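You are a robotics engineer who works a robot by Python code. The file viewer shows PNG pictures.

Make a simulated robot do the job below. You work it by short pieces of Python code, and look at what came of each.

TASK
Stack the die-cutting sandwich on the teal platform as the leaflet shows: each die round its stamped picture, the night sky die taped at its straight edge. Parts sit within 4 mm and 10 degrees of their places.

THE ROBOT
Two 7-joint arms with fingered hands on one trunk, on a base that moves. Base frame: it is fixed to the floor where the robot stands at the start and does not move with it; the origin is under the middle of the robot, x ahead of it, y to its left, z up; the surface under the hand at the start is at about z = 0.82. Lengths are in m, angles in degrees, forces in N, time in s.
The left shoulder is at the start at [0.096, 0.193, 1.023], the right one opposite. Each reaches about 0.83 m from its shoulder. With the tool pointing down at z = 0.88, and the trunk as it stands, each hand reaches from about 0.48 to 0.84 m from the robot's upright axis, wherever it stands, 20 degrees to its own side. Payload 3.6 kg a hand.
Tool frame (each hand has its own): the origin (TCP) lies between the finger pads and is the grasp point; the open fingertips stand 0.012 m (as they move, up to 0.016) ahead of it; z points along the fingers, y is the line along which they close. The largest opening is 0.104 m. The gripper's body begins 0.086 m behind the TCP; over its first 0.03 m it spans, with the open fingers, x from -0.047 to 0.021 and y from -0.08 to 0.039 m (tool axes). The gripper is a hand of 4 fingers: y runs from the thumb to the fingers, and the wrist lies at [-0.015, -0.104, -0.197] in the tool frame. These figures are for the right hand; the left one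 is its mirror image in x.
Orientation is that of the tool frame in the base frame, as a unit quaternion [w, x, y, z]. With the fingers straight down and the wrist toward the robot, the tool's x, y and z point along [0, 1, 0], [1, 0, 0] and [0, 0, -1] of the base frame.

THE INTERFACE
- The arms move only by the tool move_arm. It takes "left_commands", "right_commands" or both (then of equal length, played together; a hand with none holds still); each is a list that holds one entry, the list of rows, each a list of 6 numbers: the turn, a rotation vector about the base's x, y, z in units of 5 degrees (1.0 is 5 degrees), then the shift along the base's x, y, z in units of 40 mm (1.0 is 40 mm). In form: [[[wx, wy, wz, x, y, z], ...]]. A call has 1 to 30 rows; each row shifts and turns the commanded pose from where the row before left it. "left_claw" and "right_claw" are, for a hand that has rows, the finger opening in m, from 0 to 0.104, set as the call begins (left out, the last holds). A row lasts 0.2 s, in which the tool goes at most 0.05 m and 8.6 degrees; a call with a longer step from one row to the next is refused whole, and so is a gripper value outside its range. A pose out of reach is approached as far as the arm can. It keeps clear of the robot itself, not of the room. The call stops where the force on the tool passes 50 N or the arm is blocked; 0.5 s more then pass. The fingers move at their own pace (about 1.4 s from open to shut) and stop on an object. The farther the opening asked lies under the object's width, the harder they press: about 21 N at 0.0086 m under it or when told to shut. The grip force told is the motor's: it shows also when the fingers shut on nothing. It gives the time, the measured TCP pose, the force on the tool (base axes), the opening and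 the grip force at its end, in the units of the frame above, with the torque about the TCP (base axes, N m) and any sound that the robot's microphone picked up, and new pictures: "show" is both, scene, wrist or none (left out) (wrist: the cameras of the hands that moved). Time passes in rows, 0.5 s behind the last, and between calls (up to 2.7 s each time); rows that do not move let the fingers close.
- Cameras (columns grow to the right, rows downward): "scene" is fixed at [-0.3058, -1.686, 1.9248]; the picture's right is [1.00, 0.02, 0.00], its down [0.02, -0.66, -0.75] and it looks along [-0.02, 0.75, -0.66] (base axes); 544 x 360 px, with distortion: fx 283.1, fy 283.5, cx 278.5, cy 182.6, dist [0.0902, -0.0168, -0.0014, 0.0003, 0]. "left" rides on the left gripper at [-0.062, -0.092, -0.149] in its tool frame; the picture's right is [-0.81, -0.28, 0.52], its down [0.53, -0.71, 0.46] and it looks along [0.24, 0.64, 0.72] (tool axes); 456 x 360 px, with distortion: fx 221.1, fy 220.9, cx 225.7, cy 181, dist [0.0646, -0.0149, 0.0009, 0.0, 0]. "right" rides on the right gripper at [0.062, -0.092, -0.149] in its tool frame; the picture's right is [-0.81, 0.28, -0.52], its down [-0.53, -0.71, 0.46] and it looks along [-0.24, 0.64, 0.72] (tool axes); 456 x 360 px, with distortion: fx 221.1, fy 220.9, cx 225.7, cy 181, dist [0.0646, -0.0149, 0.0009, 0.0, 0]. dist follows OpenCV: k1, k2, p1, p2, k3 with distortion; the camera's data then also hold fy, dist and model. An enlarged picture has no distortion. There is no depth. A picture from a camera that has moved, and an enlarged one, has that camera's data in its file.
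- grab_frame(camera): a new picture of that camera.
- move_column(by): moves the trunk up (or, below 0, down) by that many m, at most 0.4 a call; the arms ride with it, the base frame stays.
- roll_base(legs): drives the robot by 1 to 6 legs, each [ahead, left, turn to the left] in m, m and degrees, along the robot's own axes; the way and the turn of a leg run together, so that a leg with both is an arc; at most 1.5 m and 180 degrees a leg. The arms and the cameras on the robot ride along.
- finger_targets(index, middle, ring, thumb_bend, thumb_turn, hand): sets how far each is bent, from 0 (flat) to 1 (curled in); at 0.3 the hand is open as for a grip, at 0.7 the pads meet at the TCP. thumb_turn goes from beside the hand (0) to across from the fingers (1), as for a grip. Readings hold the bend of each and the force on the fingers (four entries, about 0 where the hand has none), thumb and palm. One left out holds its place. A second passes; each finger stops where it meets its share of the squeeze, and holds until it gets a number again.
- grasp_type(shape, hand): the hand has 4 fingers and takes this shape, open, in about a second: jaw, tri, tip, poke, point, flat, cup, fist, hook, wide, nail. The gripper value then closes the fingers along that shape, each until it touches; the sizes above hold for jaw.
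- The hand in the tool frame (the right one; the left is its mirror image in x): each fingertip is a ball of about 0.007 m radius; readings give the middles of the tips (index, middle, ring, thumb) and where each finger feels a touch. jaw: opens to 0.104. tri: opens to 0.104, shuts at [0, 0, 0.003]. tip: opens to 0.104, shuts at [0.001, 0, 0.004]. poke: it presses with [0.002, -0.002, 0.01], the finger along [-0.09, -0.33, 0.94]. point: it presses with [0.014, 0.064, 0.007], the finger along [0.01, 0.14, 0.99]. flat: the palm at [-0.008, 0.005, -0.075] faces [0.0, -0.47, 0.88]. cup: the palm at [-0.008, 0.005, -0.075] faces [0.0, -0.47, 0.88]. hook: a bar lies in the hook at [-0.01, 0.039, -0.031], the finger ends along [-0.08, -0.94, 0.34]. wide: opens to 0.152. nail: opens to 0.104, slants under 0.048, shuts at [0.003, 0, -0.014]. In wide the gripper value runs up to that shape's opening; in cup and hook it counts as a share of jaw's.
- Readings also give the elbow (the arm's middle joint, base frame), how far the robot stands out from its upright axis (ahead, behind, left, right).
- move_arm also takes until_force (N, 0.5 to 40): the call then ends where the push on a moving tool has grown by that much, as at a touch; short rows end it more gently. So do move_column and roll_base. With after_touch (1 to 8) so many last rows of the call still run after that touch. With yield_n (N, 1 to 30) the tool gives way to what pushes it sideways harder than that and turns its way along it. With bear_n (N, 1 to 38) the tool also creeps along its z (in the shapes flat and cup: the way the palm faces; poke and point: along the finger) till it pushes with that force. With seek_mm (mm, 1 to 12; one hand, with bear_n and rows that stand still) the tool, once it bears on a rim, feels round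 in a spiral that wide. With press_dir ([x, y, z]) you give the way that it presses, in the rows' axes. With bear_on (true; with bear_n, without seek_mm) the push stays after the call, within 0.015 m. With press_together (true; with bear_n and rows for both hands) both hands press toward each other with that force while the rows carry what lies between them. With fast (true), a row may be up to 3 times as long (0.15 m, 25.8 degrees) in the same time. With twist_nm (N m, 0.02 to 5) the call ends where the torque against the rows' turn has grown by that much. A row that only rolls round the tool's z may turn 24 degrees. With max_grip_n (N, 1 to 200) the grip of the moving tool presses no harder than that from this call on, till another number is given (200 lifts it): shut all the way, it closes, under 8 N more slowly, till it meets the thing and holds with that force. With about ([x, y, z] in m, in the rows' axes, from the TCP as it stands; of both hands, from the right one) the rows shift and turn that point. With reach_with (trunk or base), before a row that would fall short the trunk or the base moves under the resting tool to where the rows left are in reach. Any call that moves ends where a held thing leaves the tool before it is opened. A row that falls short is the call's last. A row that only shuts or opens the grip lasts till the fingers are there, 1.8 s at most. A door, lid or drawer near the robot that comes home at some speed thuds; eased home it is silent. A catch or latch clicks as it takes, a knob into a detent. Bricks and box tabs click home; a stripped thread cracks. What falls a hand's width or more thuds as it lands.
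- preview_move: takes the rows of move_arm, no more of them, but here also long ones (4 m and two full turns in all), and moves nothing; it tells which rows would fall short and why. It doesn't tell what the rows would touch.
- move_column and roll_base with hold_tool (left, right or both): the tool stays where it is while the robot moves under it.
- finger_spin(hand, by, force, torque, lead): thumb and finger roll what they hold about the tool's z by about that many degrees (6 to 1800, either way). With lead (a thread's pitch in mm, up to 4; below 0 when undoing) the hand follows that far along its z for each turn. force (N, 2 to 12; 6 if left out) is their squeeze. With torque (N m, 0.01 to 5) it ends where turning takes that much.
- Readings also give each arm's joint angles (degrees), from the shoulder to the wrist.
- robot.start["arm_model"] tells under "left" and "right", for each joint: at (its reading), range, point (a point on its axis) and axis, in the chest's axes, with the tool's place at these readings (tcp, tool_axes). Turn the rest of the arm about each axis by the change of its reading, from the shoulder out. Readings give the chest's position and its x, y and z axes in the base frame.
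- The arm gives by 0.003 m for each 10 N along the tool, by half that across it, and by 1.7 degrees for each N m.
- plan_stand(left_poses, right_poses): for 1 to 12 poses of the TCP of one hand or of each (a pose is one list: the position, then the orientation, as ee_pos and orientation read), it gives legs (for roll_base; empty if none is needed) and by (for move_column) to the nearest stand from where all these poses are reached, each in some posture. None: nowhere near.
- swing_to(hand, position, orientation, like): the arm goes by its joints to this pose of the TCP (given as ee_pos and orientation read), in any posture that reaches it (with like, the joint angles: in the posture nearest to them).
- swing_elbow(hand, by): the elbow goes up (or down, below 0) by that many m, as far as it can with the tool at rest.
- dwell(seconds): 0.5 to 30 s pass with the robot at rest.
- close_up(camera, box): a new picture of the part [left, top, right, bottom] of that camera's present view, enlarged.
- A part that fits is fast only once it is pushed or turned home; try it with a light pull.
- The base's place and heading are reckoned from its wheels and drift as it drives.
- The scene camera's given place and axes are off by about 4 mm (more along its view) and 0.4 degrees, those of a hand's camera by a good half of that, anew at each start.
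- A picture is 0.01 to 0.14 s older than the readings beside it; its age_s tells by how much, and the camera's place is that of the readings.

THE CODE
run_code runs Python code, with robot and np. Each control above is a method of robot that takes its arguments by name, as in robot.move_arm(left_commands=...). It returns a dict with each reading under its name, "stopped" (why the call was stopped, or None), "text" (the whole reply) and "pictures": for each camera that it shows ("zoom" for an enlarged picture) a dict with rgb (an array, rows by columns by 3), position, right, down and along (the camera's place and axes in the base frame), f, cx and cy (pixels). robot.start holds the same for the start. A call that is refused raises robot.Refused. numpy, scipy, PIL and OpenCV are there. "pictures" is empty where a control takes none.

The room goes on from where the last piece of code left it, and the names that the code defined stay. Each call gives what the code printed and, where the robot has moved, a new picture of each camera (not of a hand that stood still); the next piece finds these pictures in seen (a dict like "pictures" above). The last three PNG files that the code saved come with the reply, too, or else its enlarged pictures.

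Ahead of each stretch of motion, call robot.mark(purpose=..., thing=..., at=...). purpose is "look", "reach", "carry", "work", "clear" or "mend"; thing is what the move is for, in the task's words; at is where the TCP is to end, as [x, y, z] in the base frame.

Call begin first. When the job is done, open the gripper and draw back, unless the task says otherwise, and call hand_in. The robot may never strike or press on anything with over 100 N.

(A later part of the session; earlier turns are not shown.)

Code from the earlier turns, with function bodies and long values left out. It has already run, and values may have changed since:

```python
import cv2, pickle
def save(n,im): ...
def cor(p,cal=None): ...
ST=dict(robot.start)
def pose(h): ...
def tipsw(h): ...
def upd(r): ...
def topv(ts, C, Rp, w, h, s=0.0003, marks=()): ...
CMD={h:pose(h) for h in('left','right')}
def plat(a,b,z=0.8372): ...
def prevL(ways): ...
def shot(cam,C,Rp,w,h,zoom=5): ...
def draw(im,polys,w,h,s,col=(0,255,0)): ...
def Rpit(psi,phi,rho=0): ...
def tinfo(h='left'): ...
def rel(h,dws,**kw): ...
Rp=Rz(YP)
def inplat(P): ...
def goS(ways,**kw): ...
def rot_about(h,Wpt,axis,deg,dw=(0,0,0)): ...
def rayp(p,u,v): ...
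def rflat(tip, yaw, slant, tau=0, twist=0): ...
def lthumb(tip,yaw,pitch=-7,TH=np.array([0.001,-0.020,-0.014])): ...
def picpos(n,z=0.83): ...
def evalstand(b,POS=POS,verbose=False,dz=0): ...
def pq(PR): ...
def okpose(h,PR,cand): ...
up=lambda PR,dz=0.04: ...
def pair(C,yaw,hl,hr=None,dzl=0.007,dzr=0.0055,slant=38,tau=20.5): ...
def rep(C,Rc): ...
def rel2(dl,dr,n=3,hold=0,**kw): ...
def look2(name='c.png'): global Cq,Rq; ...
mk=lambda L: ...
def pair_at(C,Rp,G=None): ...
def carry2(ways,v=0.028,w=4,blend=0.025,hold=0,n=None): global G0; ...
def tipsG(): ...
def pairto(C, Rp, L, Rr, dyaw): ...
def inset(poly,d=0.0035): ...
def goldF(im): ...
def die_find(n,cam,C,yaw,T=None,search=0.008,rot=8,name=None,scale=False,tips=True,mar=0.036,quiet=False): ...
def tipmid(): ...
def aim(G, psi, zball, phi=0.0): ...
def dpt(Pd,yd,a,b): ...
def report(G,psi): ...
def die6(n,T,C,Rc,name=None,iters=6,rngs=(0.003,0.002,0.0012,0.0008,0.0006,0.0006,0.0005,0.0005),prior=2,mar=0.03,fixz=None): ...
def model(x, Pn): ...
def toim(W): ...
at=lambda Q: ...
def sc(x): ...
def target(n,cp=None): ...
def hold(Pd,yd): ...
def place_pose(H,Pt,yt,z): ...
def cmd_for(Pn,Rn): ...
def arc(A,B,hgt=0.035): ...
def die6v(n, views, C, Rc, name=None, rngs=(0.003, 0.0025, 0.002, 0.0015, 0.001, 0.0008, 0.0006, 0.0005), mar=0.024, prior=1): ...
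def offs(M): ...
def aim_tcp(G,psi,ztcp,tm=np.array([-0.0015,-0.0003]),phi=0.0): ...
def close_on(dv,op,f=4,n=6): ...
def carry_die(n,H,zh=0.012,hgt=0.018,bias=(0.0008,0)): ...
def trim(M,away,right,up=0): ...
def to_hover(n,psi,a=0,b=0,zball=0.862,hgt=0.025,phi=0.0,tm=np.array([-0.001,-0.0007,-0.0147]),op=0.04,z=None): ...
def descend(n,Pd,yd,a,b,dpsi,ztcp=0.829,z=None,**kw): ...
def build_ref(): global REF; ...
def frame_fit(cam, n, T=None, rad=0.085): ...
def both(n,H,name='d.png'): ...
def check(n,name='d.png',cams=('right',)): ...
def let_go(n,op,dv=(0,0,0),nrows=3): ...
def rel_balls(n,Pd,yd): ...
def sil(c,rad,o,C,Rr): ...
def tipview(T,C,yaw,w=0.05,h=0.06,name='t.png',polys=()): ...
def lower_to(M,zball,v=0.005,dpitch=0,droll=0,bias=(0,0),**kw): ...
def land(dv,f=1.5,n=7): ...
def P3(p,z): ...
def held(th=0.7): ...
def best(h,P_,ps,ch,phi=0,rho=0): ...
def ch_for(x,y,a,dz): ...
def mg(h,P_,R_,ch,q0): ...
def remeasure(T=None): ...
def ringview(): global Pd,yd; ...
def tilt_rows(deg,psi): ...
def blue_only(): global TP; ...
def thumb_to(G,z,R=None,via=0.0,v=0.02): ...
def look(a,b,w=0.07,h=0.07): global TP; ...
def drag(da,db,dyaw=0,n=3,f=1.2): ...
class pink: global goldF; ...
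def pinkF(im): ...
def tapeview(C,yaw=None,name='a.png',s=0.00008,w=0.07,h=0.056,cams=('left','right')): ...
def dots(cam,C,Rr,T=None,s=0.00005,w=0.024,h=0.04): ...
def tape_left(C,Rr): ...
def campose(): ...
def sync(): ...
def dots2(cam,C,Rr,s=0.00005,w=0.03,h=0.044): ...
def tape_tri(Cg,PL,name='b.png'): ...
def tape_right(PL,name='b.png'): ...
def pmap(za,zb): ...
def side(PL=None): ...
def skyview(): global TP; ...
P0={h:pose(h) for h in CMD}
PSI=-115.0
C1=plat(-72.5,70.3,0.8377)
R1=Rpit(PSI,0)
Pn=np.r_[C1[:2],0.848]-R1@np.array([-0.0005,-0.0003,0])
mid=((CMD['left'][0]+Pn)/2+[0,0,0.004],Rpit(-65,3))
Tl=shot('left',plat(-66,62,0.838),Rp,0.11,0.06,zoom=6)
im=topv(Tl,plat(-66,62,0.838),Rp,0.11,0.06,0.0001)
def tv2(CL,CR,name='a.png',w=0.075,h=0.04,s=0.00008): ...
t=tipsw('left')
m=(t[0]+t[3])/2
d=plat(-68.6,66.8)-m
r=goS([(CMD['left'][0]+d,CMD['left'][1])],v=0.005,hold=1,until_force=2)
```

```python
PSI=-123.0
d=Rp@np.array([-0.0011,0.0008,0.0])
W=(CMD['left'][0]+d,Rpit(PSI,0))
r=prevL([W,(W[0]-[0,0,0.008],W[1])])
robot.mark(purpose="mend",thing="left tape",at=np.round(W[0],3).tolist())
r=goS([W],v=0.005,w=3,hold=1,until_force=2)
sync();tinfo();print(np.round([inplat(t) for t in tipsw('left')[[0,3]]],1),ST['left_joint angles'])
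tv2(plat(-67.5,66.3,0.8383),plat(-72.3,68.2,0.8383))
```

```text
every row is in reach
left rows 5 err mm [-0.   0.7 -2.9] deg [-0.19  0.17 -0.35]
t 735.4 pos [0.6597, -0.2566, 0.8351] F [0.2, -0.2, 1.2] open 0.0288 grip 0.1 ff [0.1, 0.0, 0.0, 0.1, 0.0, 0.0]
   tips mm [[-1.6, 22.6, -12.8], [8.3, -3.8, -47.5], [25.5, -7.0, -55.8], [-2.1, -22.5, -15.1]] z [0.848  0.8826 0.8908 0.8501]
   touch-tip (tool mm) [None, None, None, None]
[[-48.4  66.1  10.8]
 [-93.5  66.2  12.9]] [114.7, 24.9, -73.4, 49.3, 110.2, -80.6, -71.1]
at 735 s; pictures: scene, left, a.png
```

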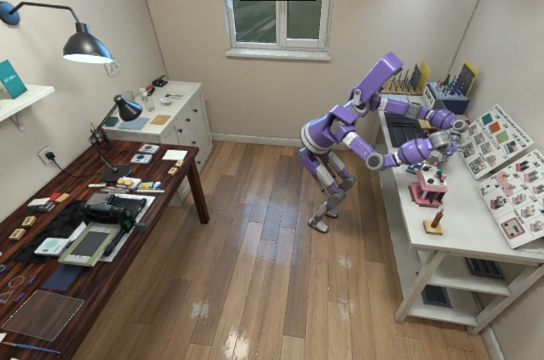

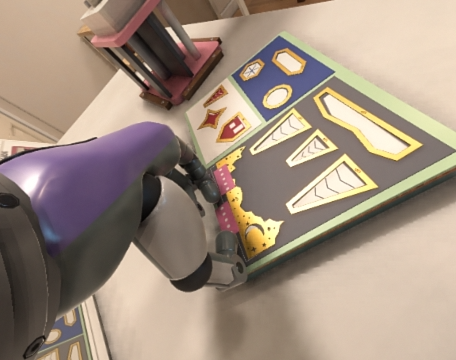

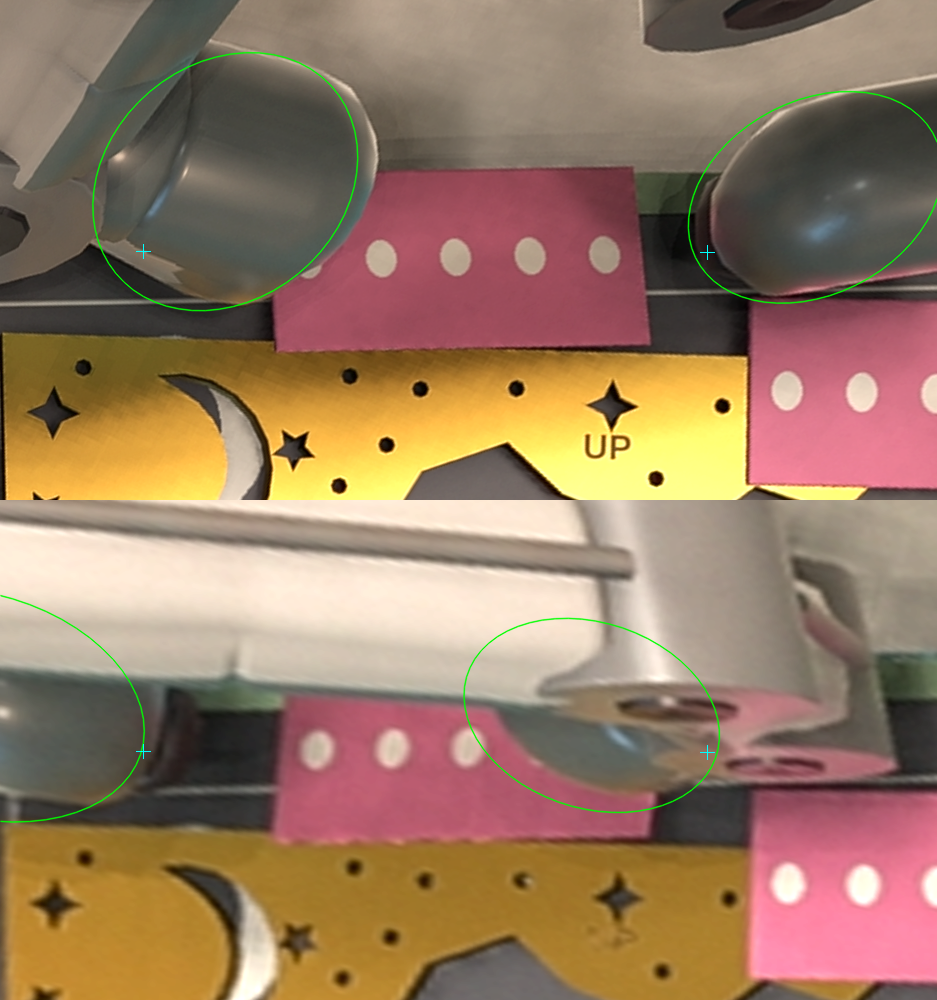

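```python
robot.mark(purpose="mend",thing="left tape",at=np.round(pose('left')[0]-[0,0,0.002],3).tolist())
land(Rp@np.array([0.0004,0,-0.0006]),1.5,6)
sync();print(np.round([inplat(t) for t in tipsw('left')[[0,3]]],1))
tv2(plat(-67.5,66.3,0.8383),plat(-72.3,68.2,0.8383))
```

```text
stopped in row 7 (left hand): the force on the tool changed by as much as was asked; the commanded pose now lies on the row's line, as far along as the tool got
t 737.6 pos [0.6601, -0.2558, 0.8324] F [0.8, -0.6, 0.5] open 0.029 grip 0.0 ff [0.5, 0.0, 0.0, 0.0, 0.0, 0.0]
   tips mm [[-1.1, 22.0, -13.7], [8.3, -3.8, -47.5], [25.5, -7.0, -55.8], [-2.1, -22.5, -15.1]] z [0.8462 0.8799 0.8881 0.8474]
   touch-tip (tool mm) [[-4.4, -4.2, 7.3], None, None, None]
[[-48.   65.6   9.1]
 [-92.5  65.2  10.3]]
at 738 s; pictures: scene, left, a.png
```

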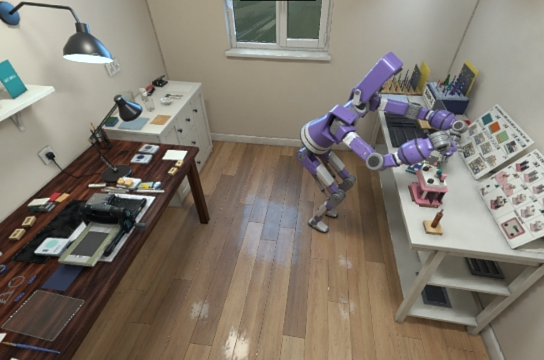

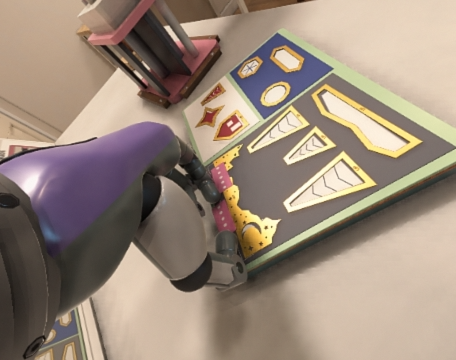

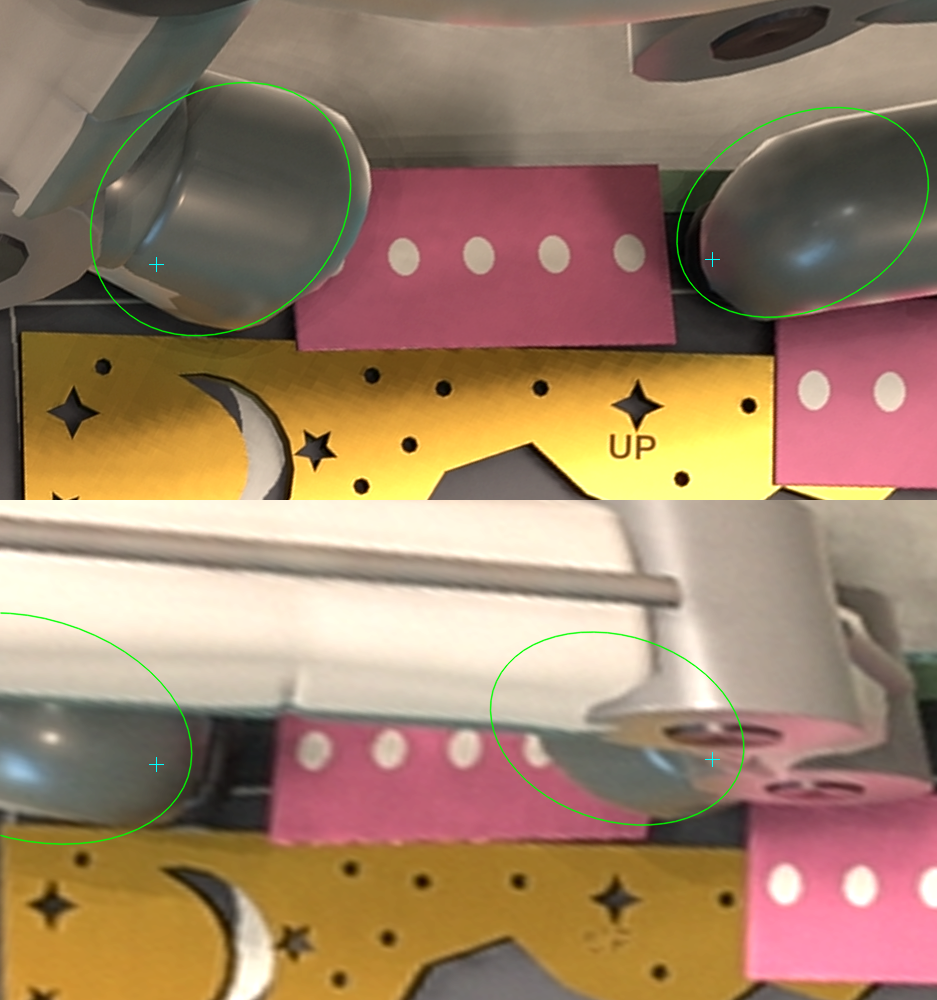

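```python
r=upd(robot.move_arm(left_commands=[[[0.]*6]*5],bear_n=1.8));print(r['stopped'])
sync();CMD['left']=(pose('left')[0],CMD['left'][1]);tinfo();print(np.round([inplat(t) for t in tipsw('left')[[0,3]]],1))
tv2(plat(-67.5,66.3,0.8383),plat(-72.3,68.2,0.8383))
```

```text
None
t 738.7 pos [0.6582, -0.257, 0.8317] F [-0.2, 0.2, 2.4] open 0.0291 grip 0.1 ff [2.0, 0.0, 0.0, 0.0, 0.1, 0.0]
   tips mm [[-1.3, 21.0, -14.9], [8.3, -3.8, -47.5], [25.5, -7.0, -55.8], [-2.1, -22.5, -15.1]] z [0.8467 0.8792 0.8874 0.8467]
   touch-tip (tool mm) [[-4.0, -3.7, 7.9], None, None, None]
[[-48.9  65.3   9.5]
 [-92.4  65.1   9.5]]
at 739 s; pictures: scene, a.png
```

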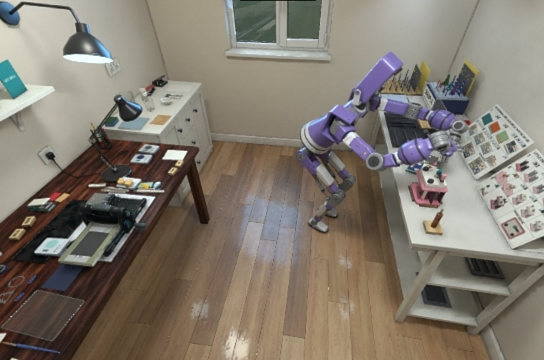

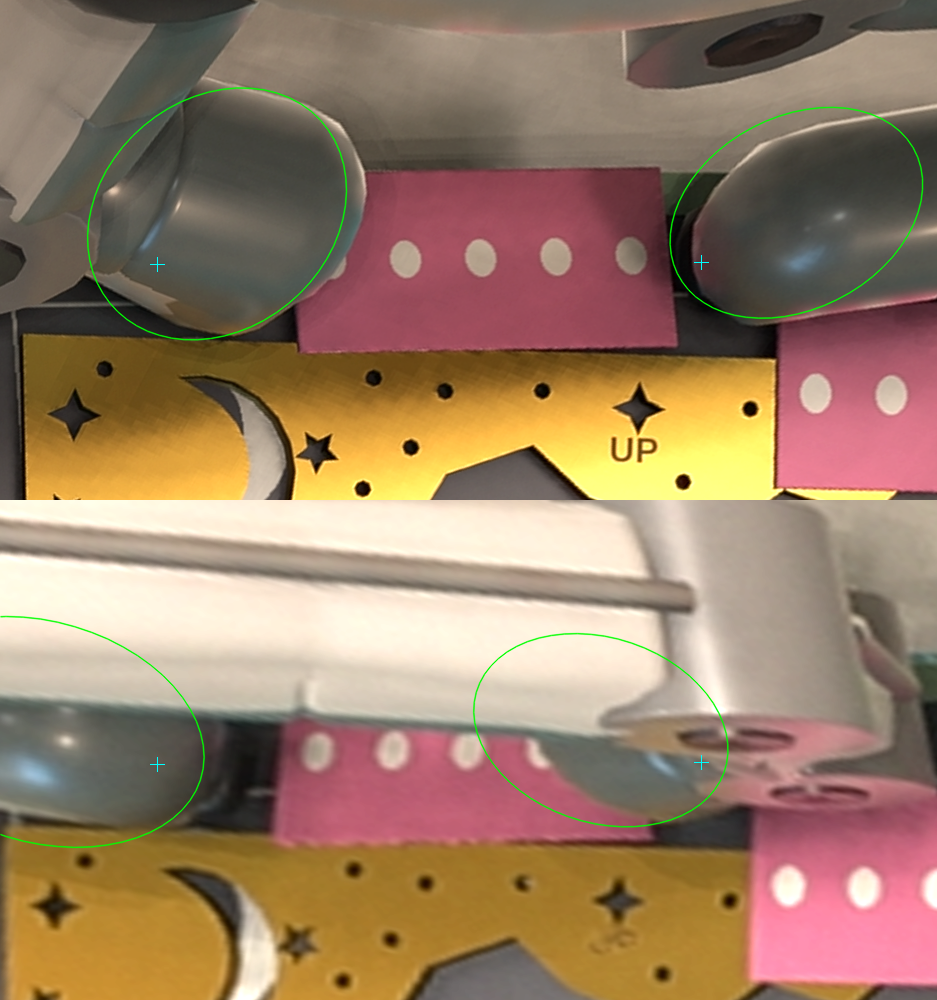

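```python
r=upd(robot.move_arm(left_commands=[[[0.]*6]*5],left_claw=0.019,max_grip_n=1.5));print(r['stopped'])
sync();tinfo();print(np.round([inplat(t) for t in tipsw('left')[[0,3]]],1))
tv2(plat(-67.5,66.3,0.8383),plat(-72.3,68.2,0.8383))
```

```text
None
t 739.9 pos [0.6581, -0.2568, 0.8316] F [-0.4, 0.2, 1.8] open 0.0256 grip 1.6 ff [1.0, 0.0, 0.0, 0.0, 1.8, 0.1]
   tips mm [[-2.5, 19.8, -13.8], [7.9, -3.1, -49.5], [25.9, -7.0, -56.3], [-2.1, -20.2, -15.3]] z [0.8455 0.8811 0.8878 0.8468]
   touch-tip (tool mm) [[-2.5, -3.6, 7.5], None, None, [1.6, 3.7, 7.5]]
[[-50.2  63.9   8.3]
 [-90.2  64.9   9.6]]
at 740 s; pictures: scene, left, a.png
```

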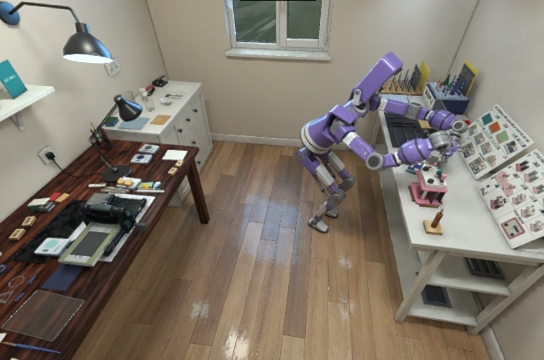

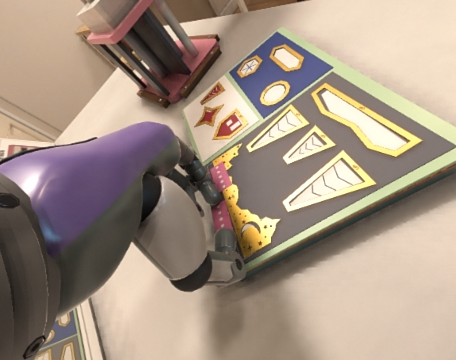

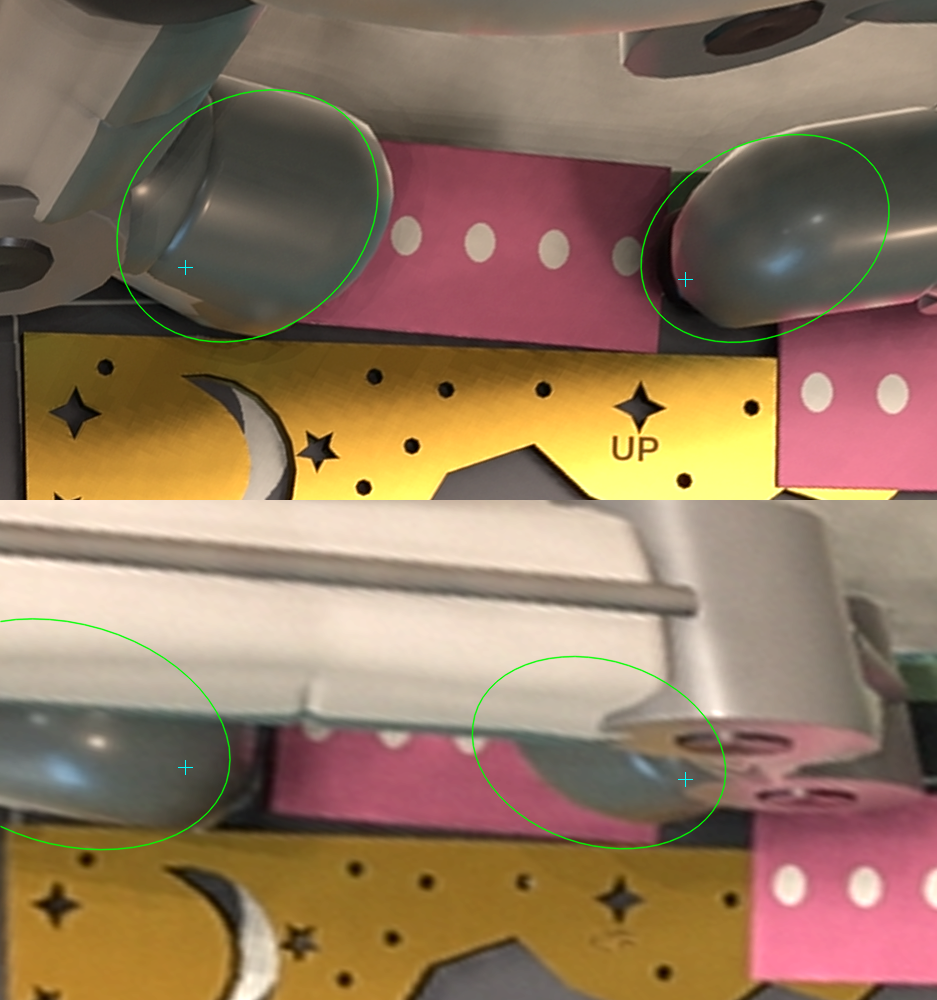

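```python
robot.mark(purpose="mend",thing="left tape",at=np.round(pose('left')[0]+[0,0,0.005],3).tolist())
r=rel('left',[[0,0,0.0015],[0,0,0.002],[0,0,0.002],[0,0,0]])
sync();tinfo();print(np.round([inplat(t) for t in tipsw('left')[[0,3]]],1))
tv2(plat(-67.5,66.3,0.8383),plat(-72.3,68.2,0.8383))
```

```text
STOPPED stopped in row 4 (left hand): the held thing left the tool; the commanded pose is now the measured one
t 741.1 pos [0.6592, -0.2553, 0.8337] F [0.7, -0.3, 0.1] open 0.0226 grip 1.5 ff [0.1, 0.1, 0.0, 0.0, 0.0, 0.1]
   tips mm [[-2.3, 18.3, -13.7], [8.9, -4.2, -49.6], [25.9, -7.0, -56.3], [-1.4, -18.0, -14.5]] z [0.8474 0.8833 0.8899 0.8482]
   touch-tip (tool mm) [None, None, None, None]
[[-53.5  64.3  10.2]
 [-89.8  65.6  11. ]]
at 741 s; pictures: scene, left, a.png
```

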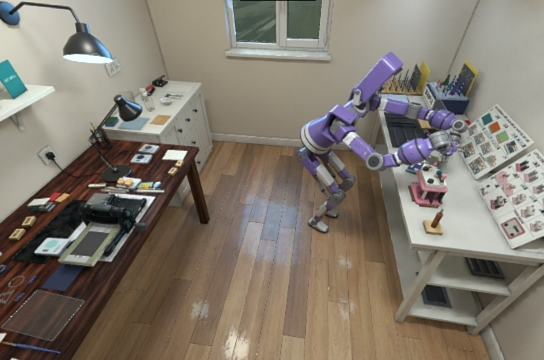

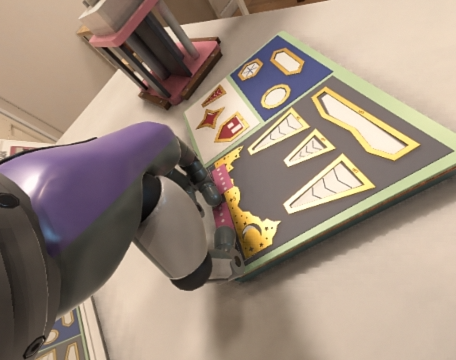

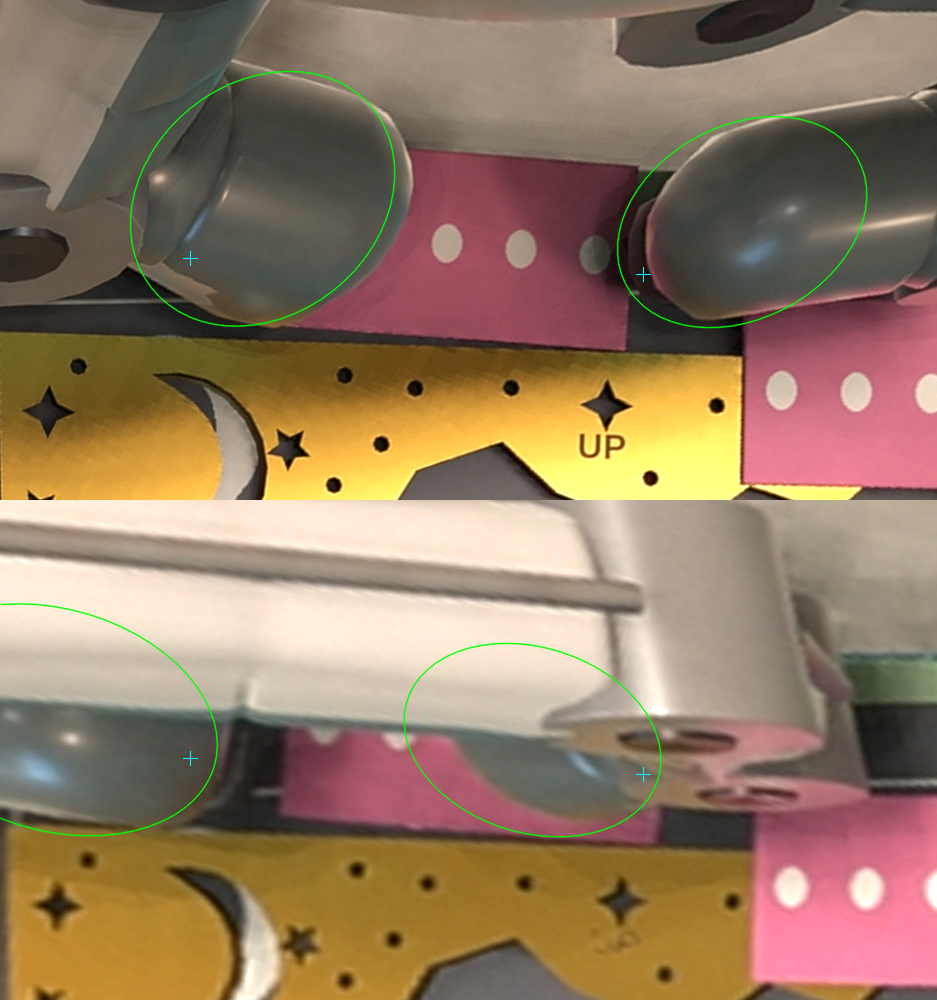

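```python
CMD['left']=pose('left')
OFF=Rp@np.array([-0.002,-0.004,0])   # right-camera frame -> left-hand frame
R2=Rpit(-32.6,-4);THg=np.array([-0.002,-0.030,-0.015])
G=plat(-16,44,0.8389)+OFF
Pn=np.r_[G[:2],0.857]-R2@(THg+[0.0035,0,0])
robot.mark(purpose="mend",thing="night sky die",at=np.round(Pn,3).tolist())
P0,R0=CMD['left']
ways=[(P0+[0,0,0.016],R0),((P0+Pn)/2+[0,0,0.014],Rpit(-78,-2)),(Pn+[0,0,0.004],Rpit(-40,-4)),(Pn,R2)]
r=goS(ways,blend=0.008,v=0.02,w=7.5,left_claw=0.044,max_grip_n=3,hold=1)
sync();tinfo();print(np.round([inplat(t) for t in tipsw('left')[[0,3]]],1))
TH=np.array(ST['left_fingertips'][3])
skyview();tv2(plat(-16,44,0.8389)+OFF,plat(-16,44,0.8389),name='b.png',w=0.08,h=0.05)
```

```text
left rows 15 err mm [2.2 0.1 0.9] deg [-0.32 -0.21 -0.28]
t 744.4 pos [0.6317, -0.31, 0.8455] F [0.6, -0.4, 0.6] open 0.043 grip 0.1 ff [0.1, 0.0, 0.0, 0.1, 0.1, 0.0]
   tips mm [[-1.3, 29.0, -13.3], [9.2, -3.6, -46.2], [25.2, -6.6, -55.7], [-1.4, -28.9, -15.3]] z [0.861  0.8913 0.9005 0.8586]
   touch-tip (tool mm) [None, None, None, None]
[[ -9.5 101.   23.8]
 [ -9.6  43.1  21.4]]
at 744 s; pictures: scene, left, a.png, b.png
```

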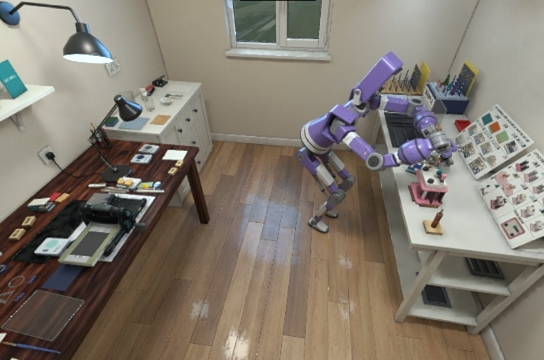

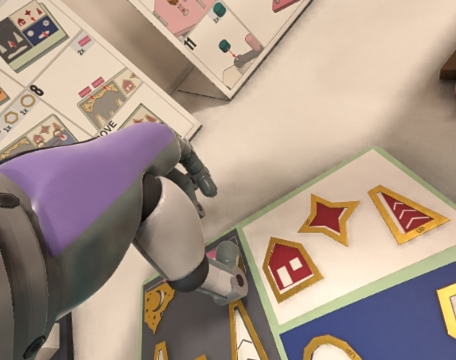

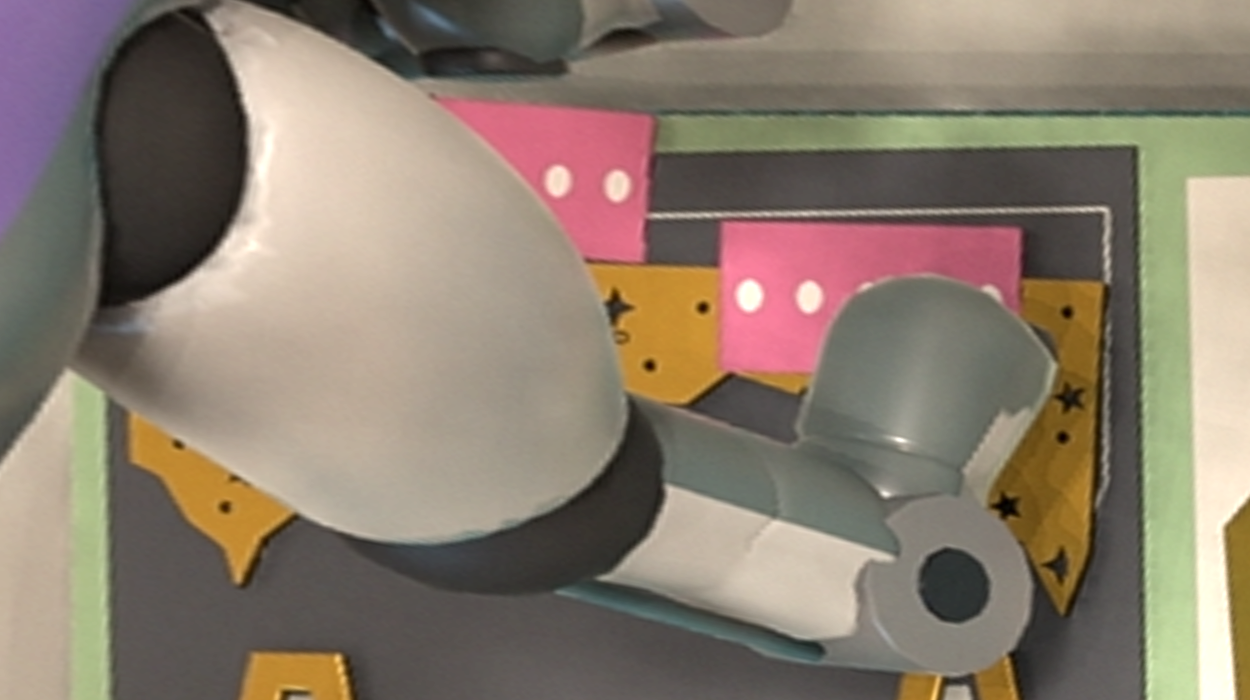

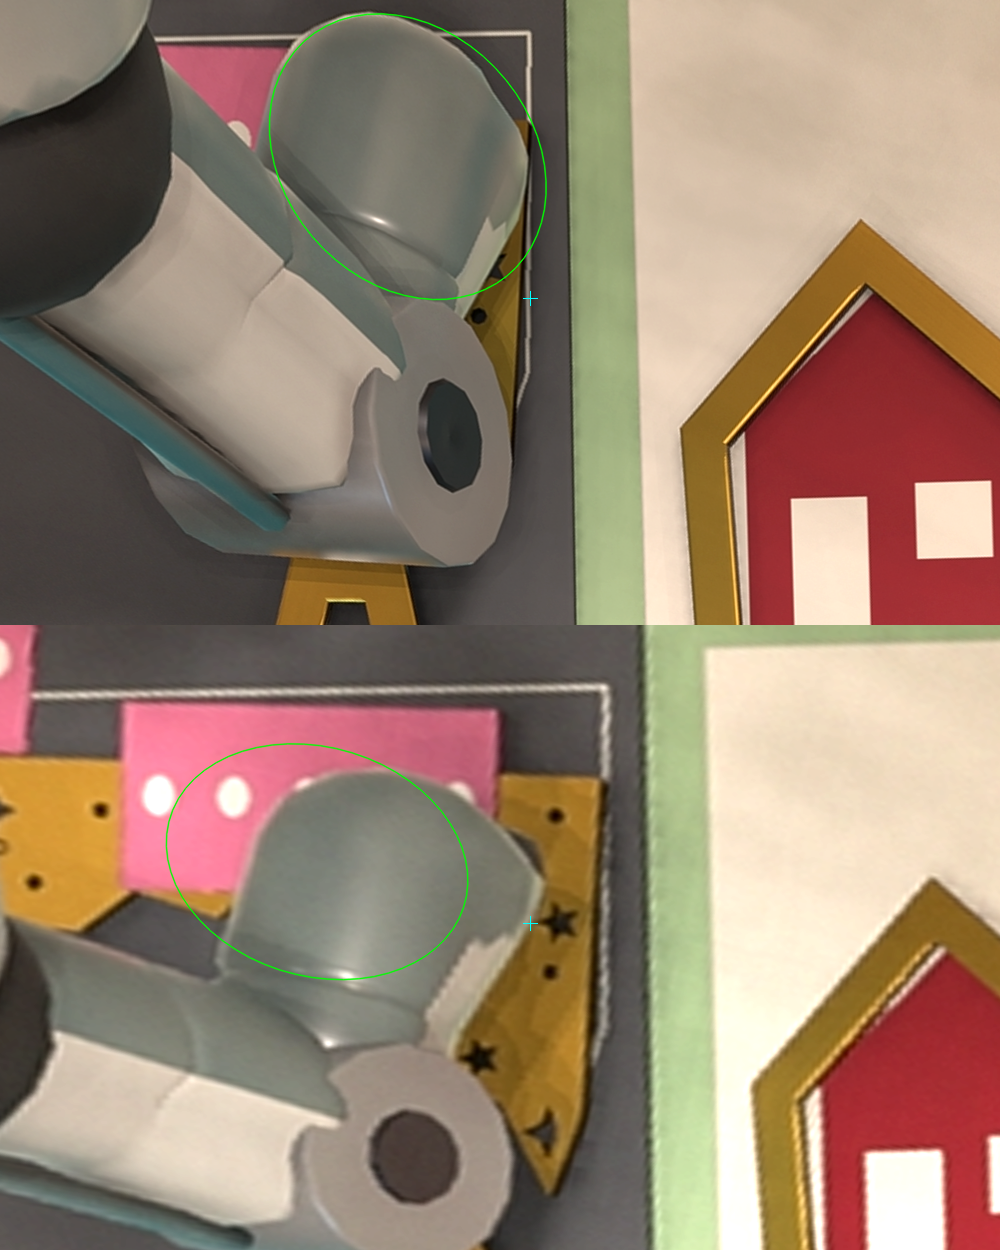

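```python
robot.mark(purpose="mend",thing="night sky die",at=np.round(pose('left')[0]+Rp@[-0.002,0.0037,-0.011],3).tolist())
d=Rp@np.array([-0.002,0.0037,-0.006])
rows=[[0,0,0]+list(d/2/0.04)]*2+[[0,0,0,0,0,-0.001/0.04]]*9
r=upd(robot.move_arm(left_commands=[rows],until_force=1.3));print(r['stopped'])
sync();CMD['left']=(pose('left')[0],CMD['left'][1]);tinfo()
skyview();tv2(plat(-16,44,0.8389)+OFF,plat(-16,44,0.8389),name='b.png',w=0.08,h=0.05)
```

```text
stopped in row 8 (left hand): the force on the tool changed by as much as was asked; the commanded pose now lies on the row's line, as far along as the tool got
t 746.6 pos [0.632, -0.3065, 0.8358] F [0.9, 0.2, 1.4] open 0.0441 grip 0.2 ff [0.0, 0.0, 0.0, 0.0, 0.4, 0.0]
   tips mm [[-1.3, 29.0, -13.3], [9.2, -3.6, -46.2], [25.2, -6.6, -55.7], [-1.6, -29.5, -15.6]] z [0.8511 0.8816 0.8908 0.8493]
   touch-tip (tool mm) [None, None, None, [5.4, -1.7, 8.6]]
at 747 s; pictures: scene, left, a.png, b.png
```

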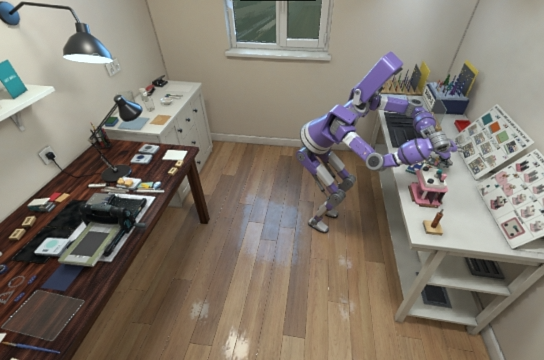

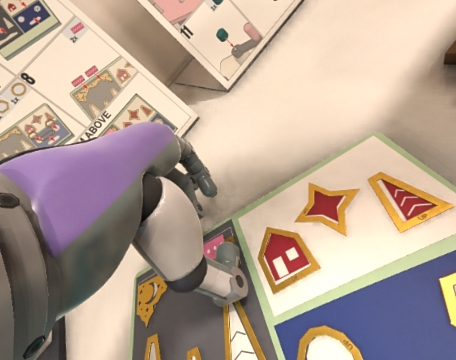

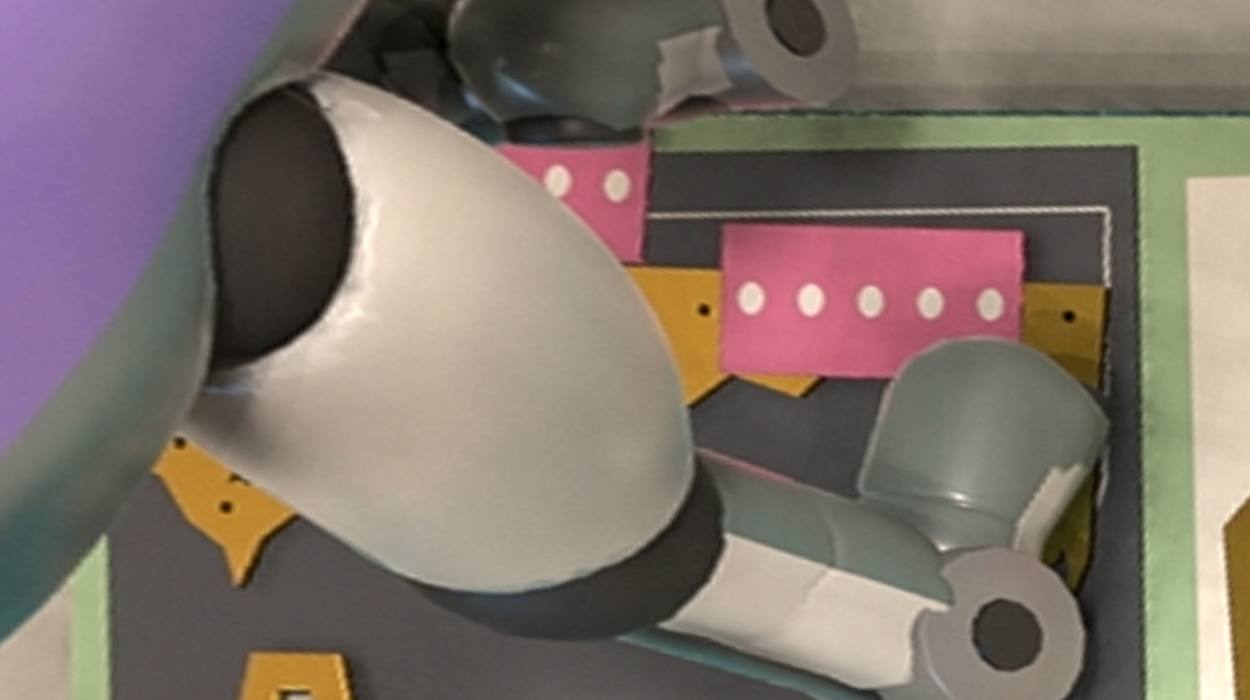

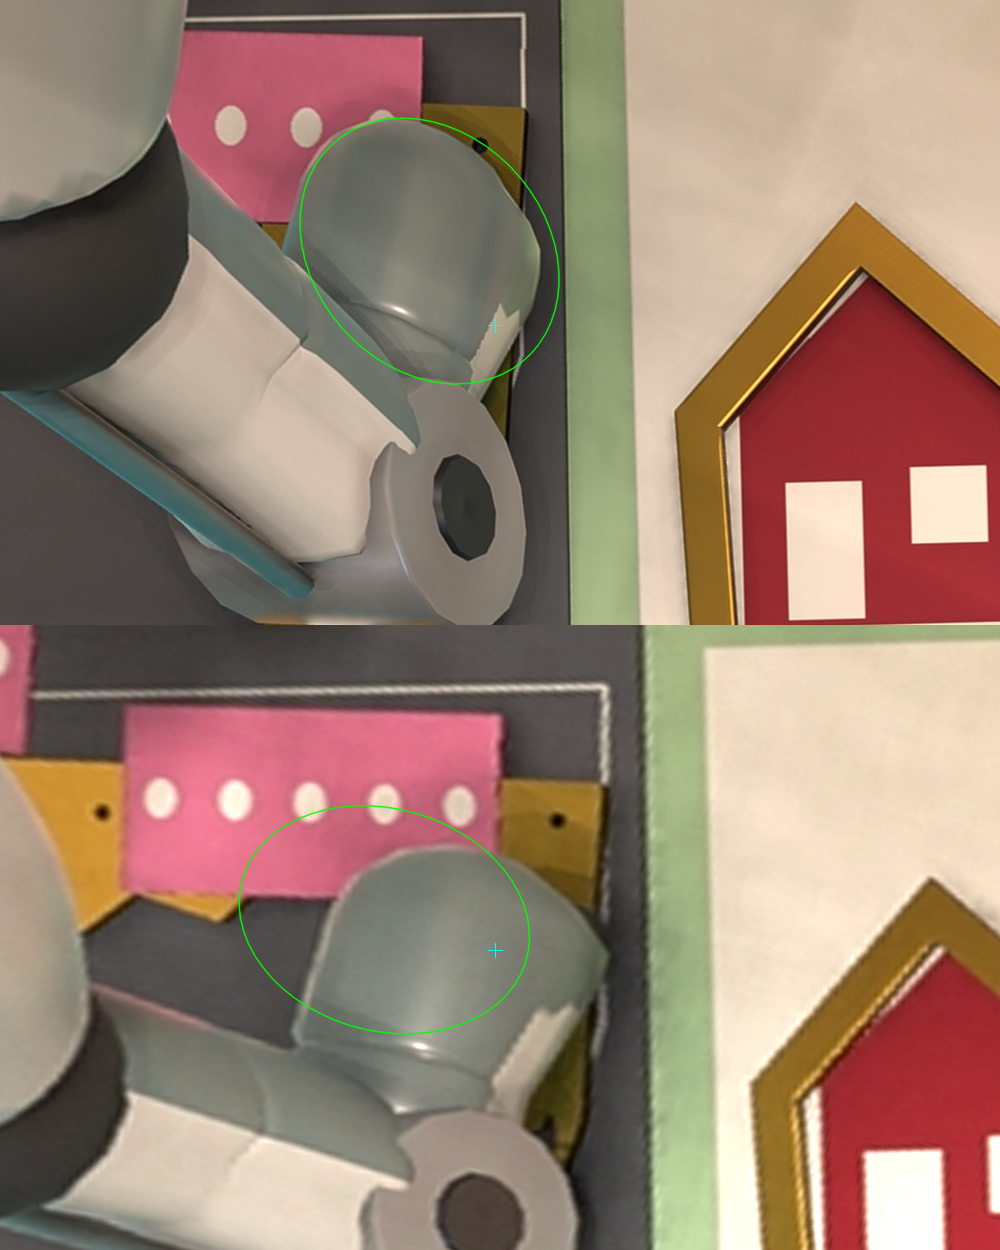

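```python
robot.mark(purpose="mend",thing="night sky die",at=np.round(pose('left')[0]+Rp@[0.005,0,0],3).tolist())
drag(0,5.0,0,n=4,f=1.5)
sync();skyview()
```

```text
t 748.1 pos [0.6369, -0.3092, 0.8333] F [0.6, 0.2, 1.7] open 0.0439 grip 0.1 ff [0.1, 0.0, 0.0, 0.0, 0.7, 0.0]
   tips mm [[-1.3, 29.0, -13.3], [9.2, -3.6, -46.2], [25.2, -6.6, -55.7], [-1.6, -29.5, -15.6]] z [0.8485 0.8791 0.8883 0.8469]
   touch-tip (tool mm) [None, None, None, [3.0, -1.6, 7.9]]
at 748 s; pictures: scene, left, a.png
```

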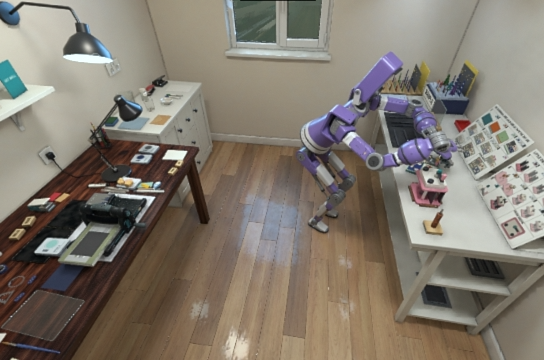

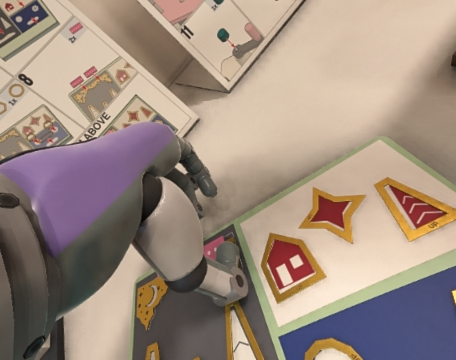

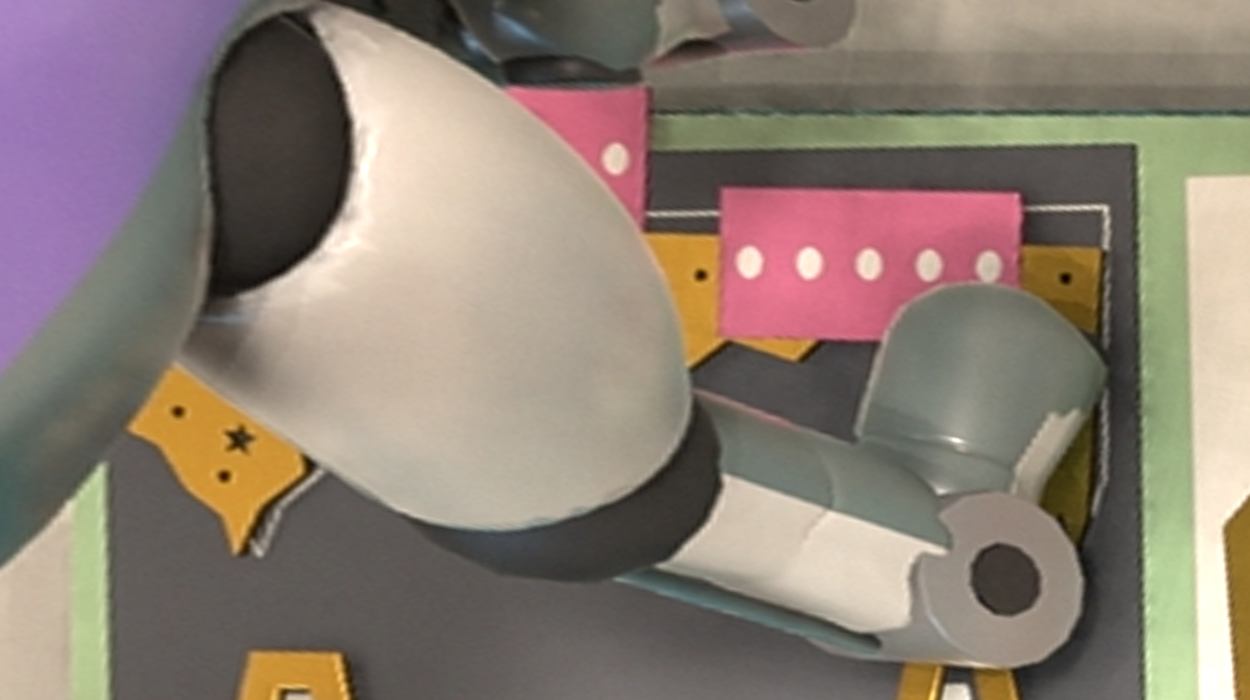

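```python
robot.mark(purpose="mend",thing="night sky die",at=np.round(pose('left')[0]+Rp@[0.004,0,0],3).tolist())
drag(0,4.2,2.7,n=4,f=1.5)
sync();skyview()
```

```text
t 749.8 pos [0.6413, -0.3093, 0.835] F [-0.6, -0.3, 0.2] open 0.0439 grip 0.1 ff [0.0, 0.0, 0.0, 0.1, 0.5, 0.0]
   tips mm [[-1.3, 29.0, -13.3], [9.2, -3.6, -46.2], [25.2, -6.6, -55.7], [-1.6, -29.5, -15.6]] z [0.8502 0.8808 0.8901 0.8486]
   touch-tip (tool mm) [None, None, None, [4.0, -2.9, 8.2]]
at 750 s; pictures: scene, left, a.png
```

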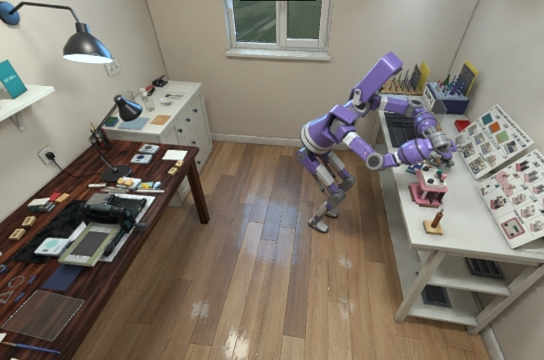

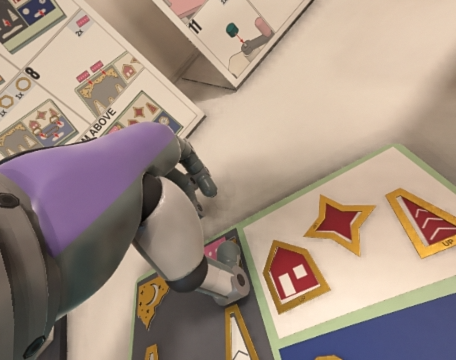

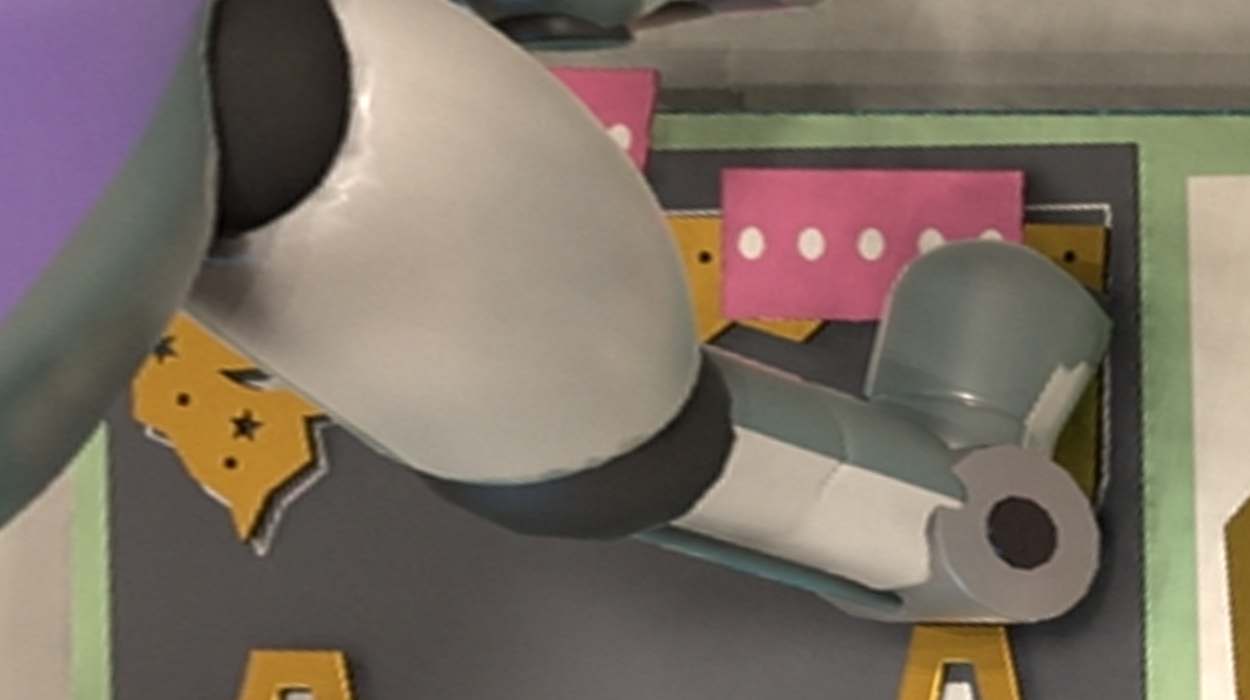

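```python
R3=Rpit(-32.6,10);IX=np.array(ST['left_fingertips'][0])
G=plat(-66.8,88.5,0.8372+0.011)
Pn=G-R3@IX
robot.mark(purpose="mend",thing="left tape",at=np.round(Pn,3).tolist())
P0,R0=CMD['left']
ways=[(P0+[0,0,0.008],R0),(Pn+[0,0,0.005],Rpit(-32.6,8)),(Pn,R3)]
r=goS(ways,blend=0.005,v=0.012,w=5,hold=1)
sync();tinfo();print(np.round([inplat(t) for t in tipsw('left')[[0,3]]],1))
CLt=plat(-66.8,72,0.8372);CRt=plat(-68.3,72,0.8372)
tv2(CLt,CRt,w=0.075,h=0.045)
```

```text
left rows 8 err mm [ 0.1 -1.   0.6] deg [-0.3  -0.02  0.13]
t 751.7 pos [0.647, -0.2549, 0.8423] F [1.1, 0.5, -0.9] open 0.0439 grip 0.3 ff [0.0, 0.0, 0.0, 0.0, 0.1, 0.1]
   tips mm [[-1.3, 29.0, -13.3], [9.2, -3.6, -46.2], [25.2, -6.6, -55.7], [-1.6, -29.5, -15.6]] z [0.8506 0.8884 0.8982 0.8626]
   touch-tip (tool mm) [None, None, None, None]
[[-64.4  87.1  13.4]
 [-63.9  29.8  25.4]]
at 752 s; pictures: scene, left, a.png
```

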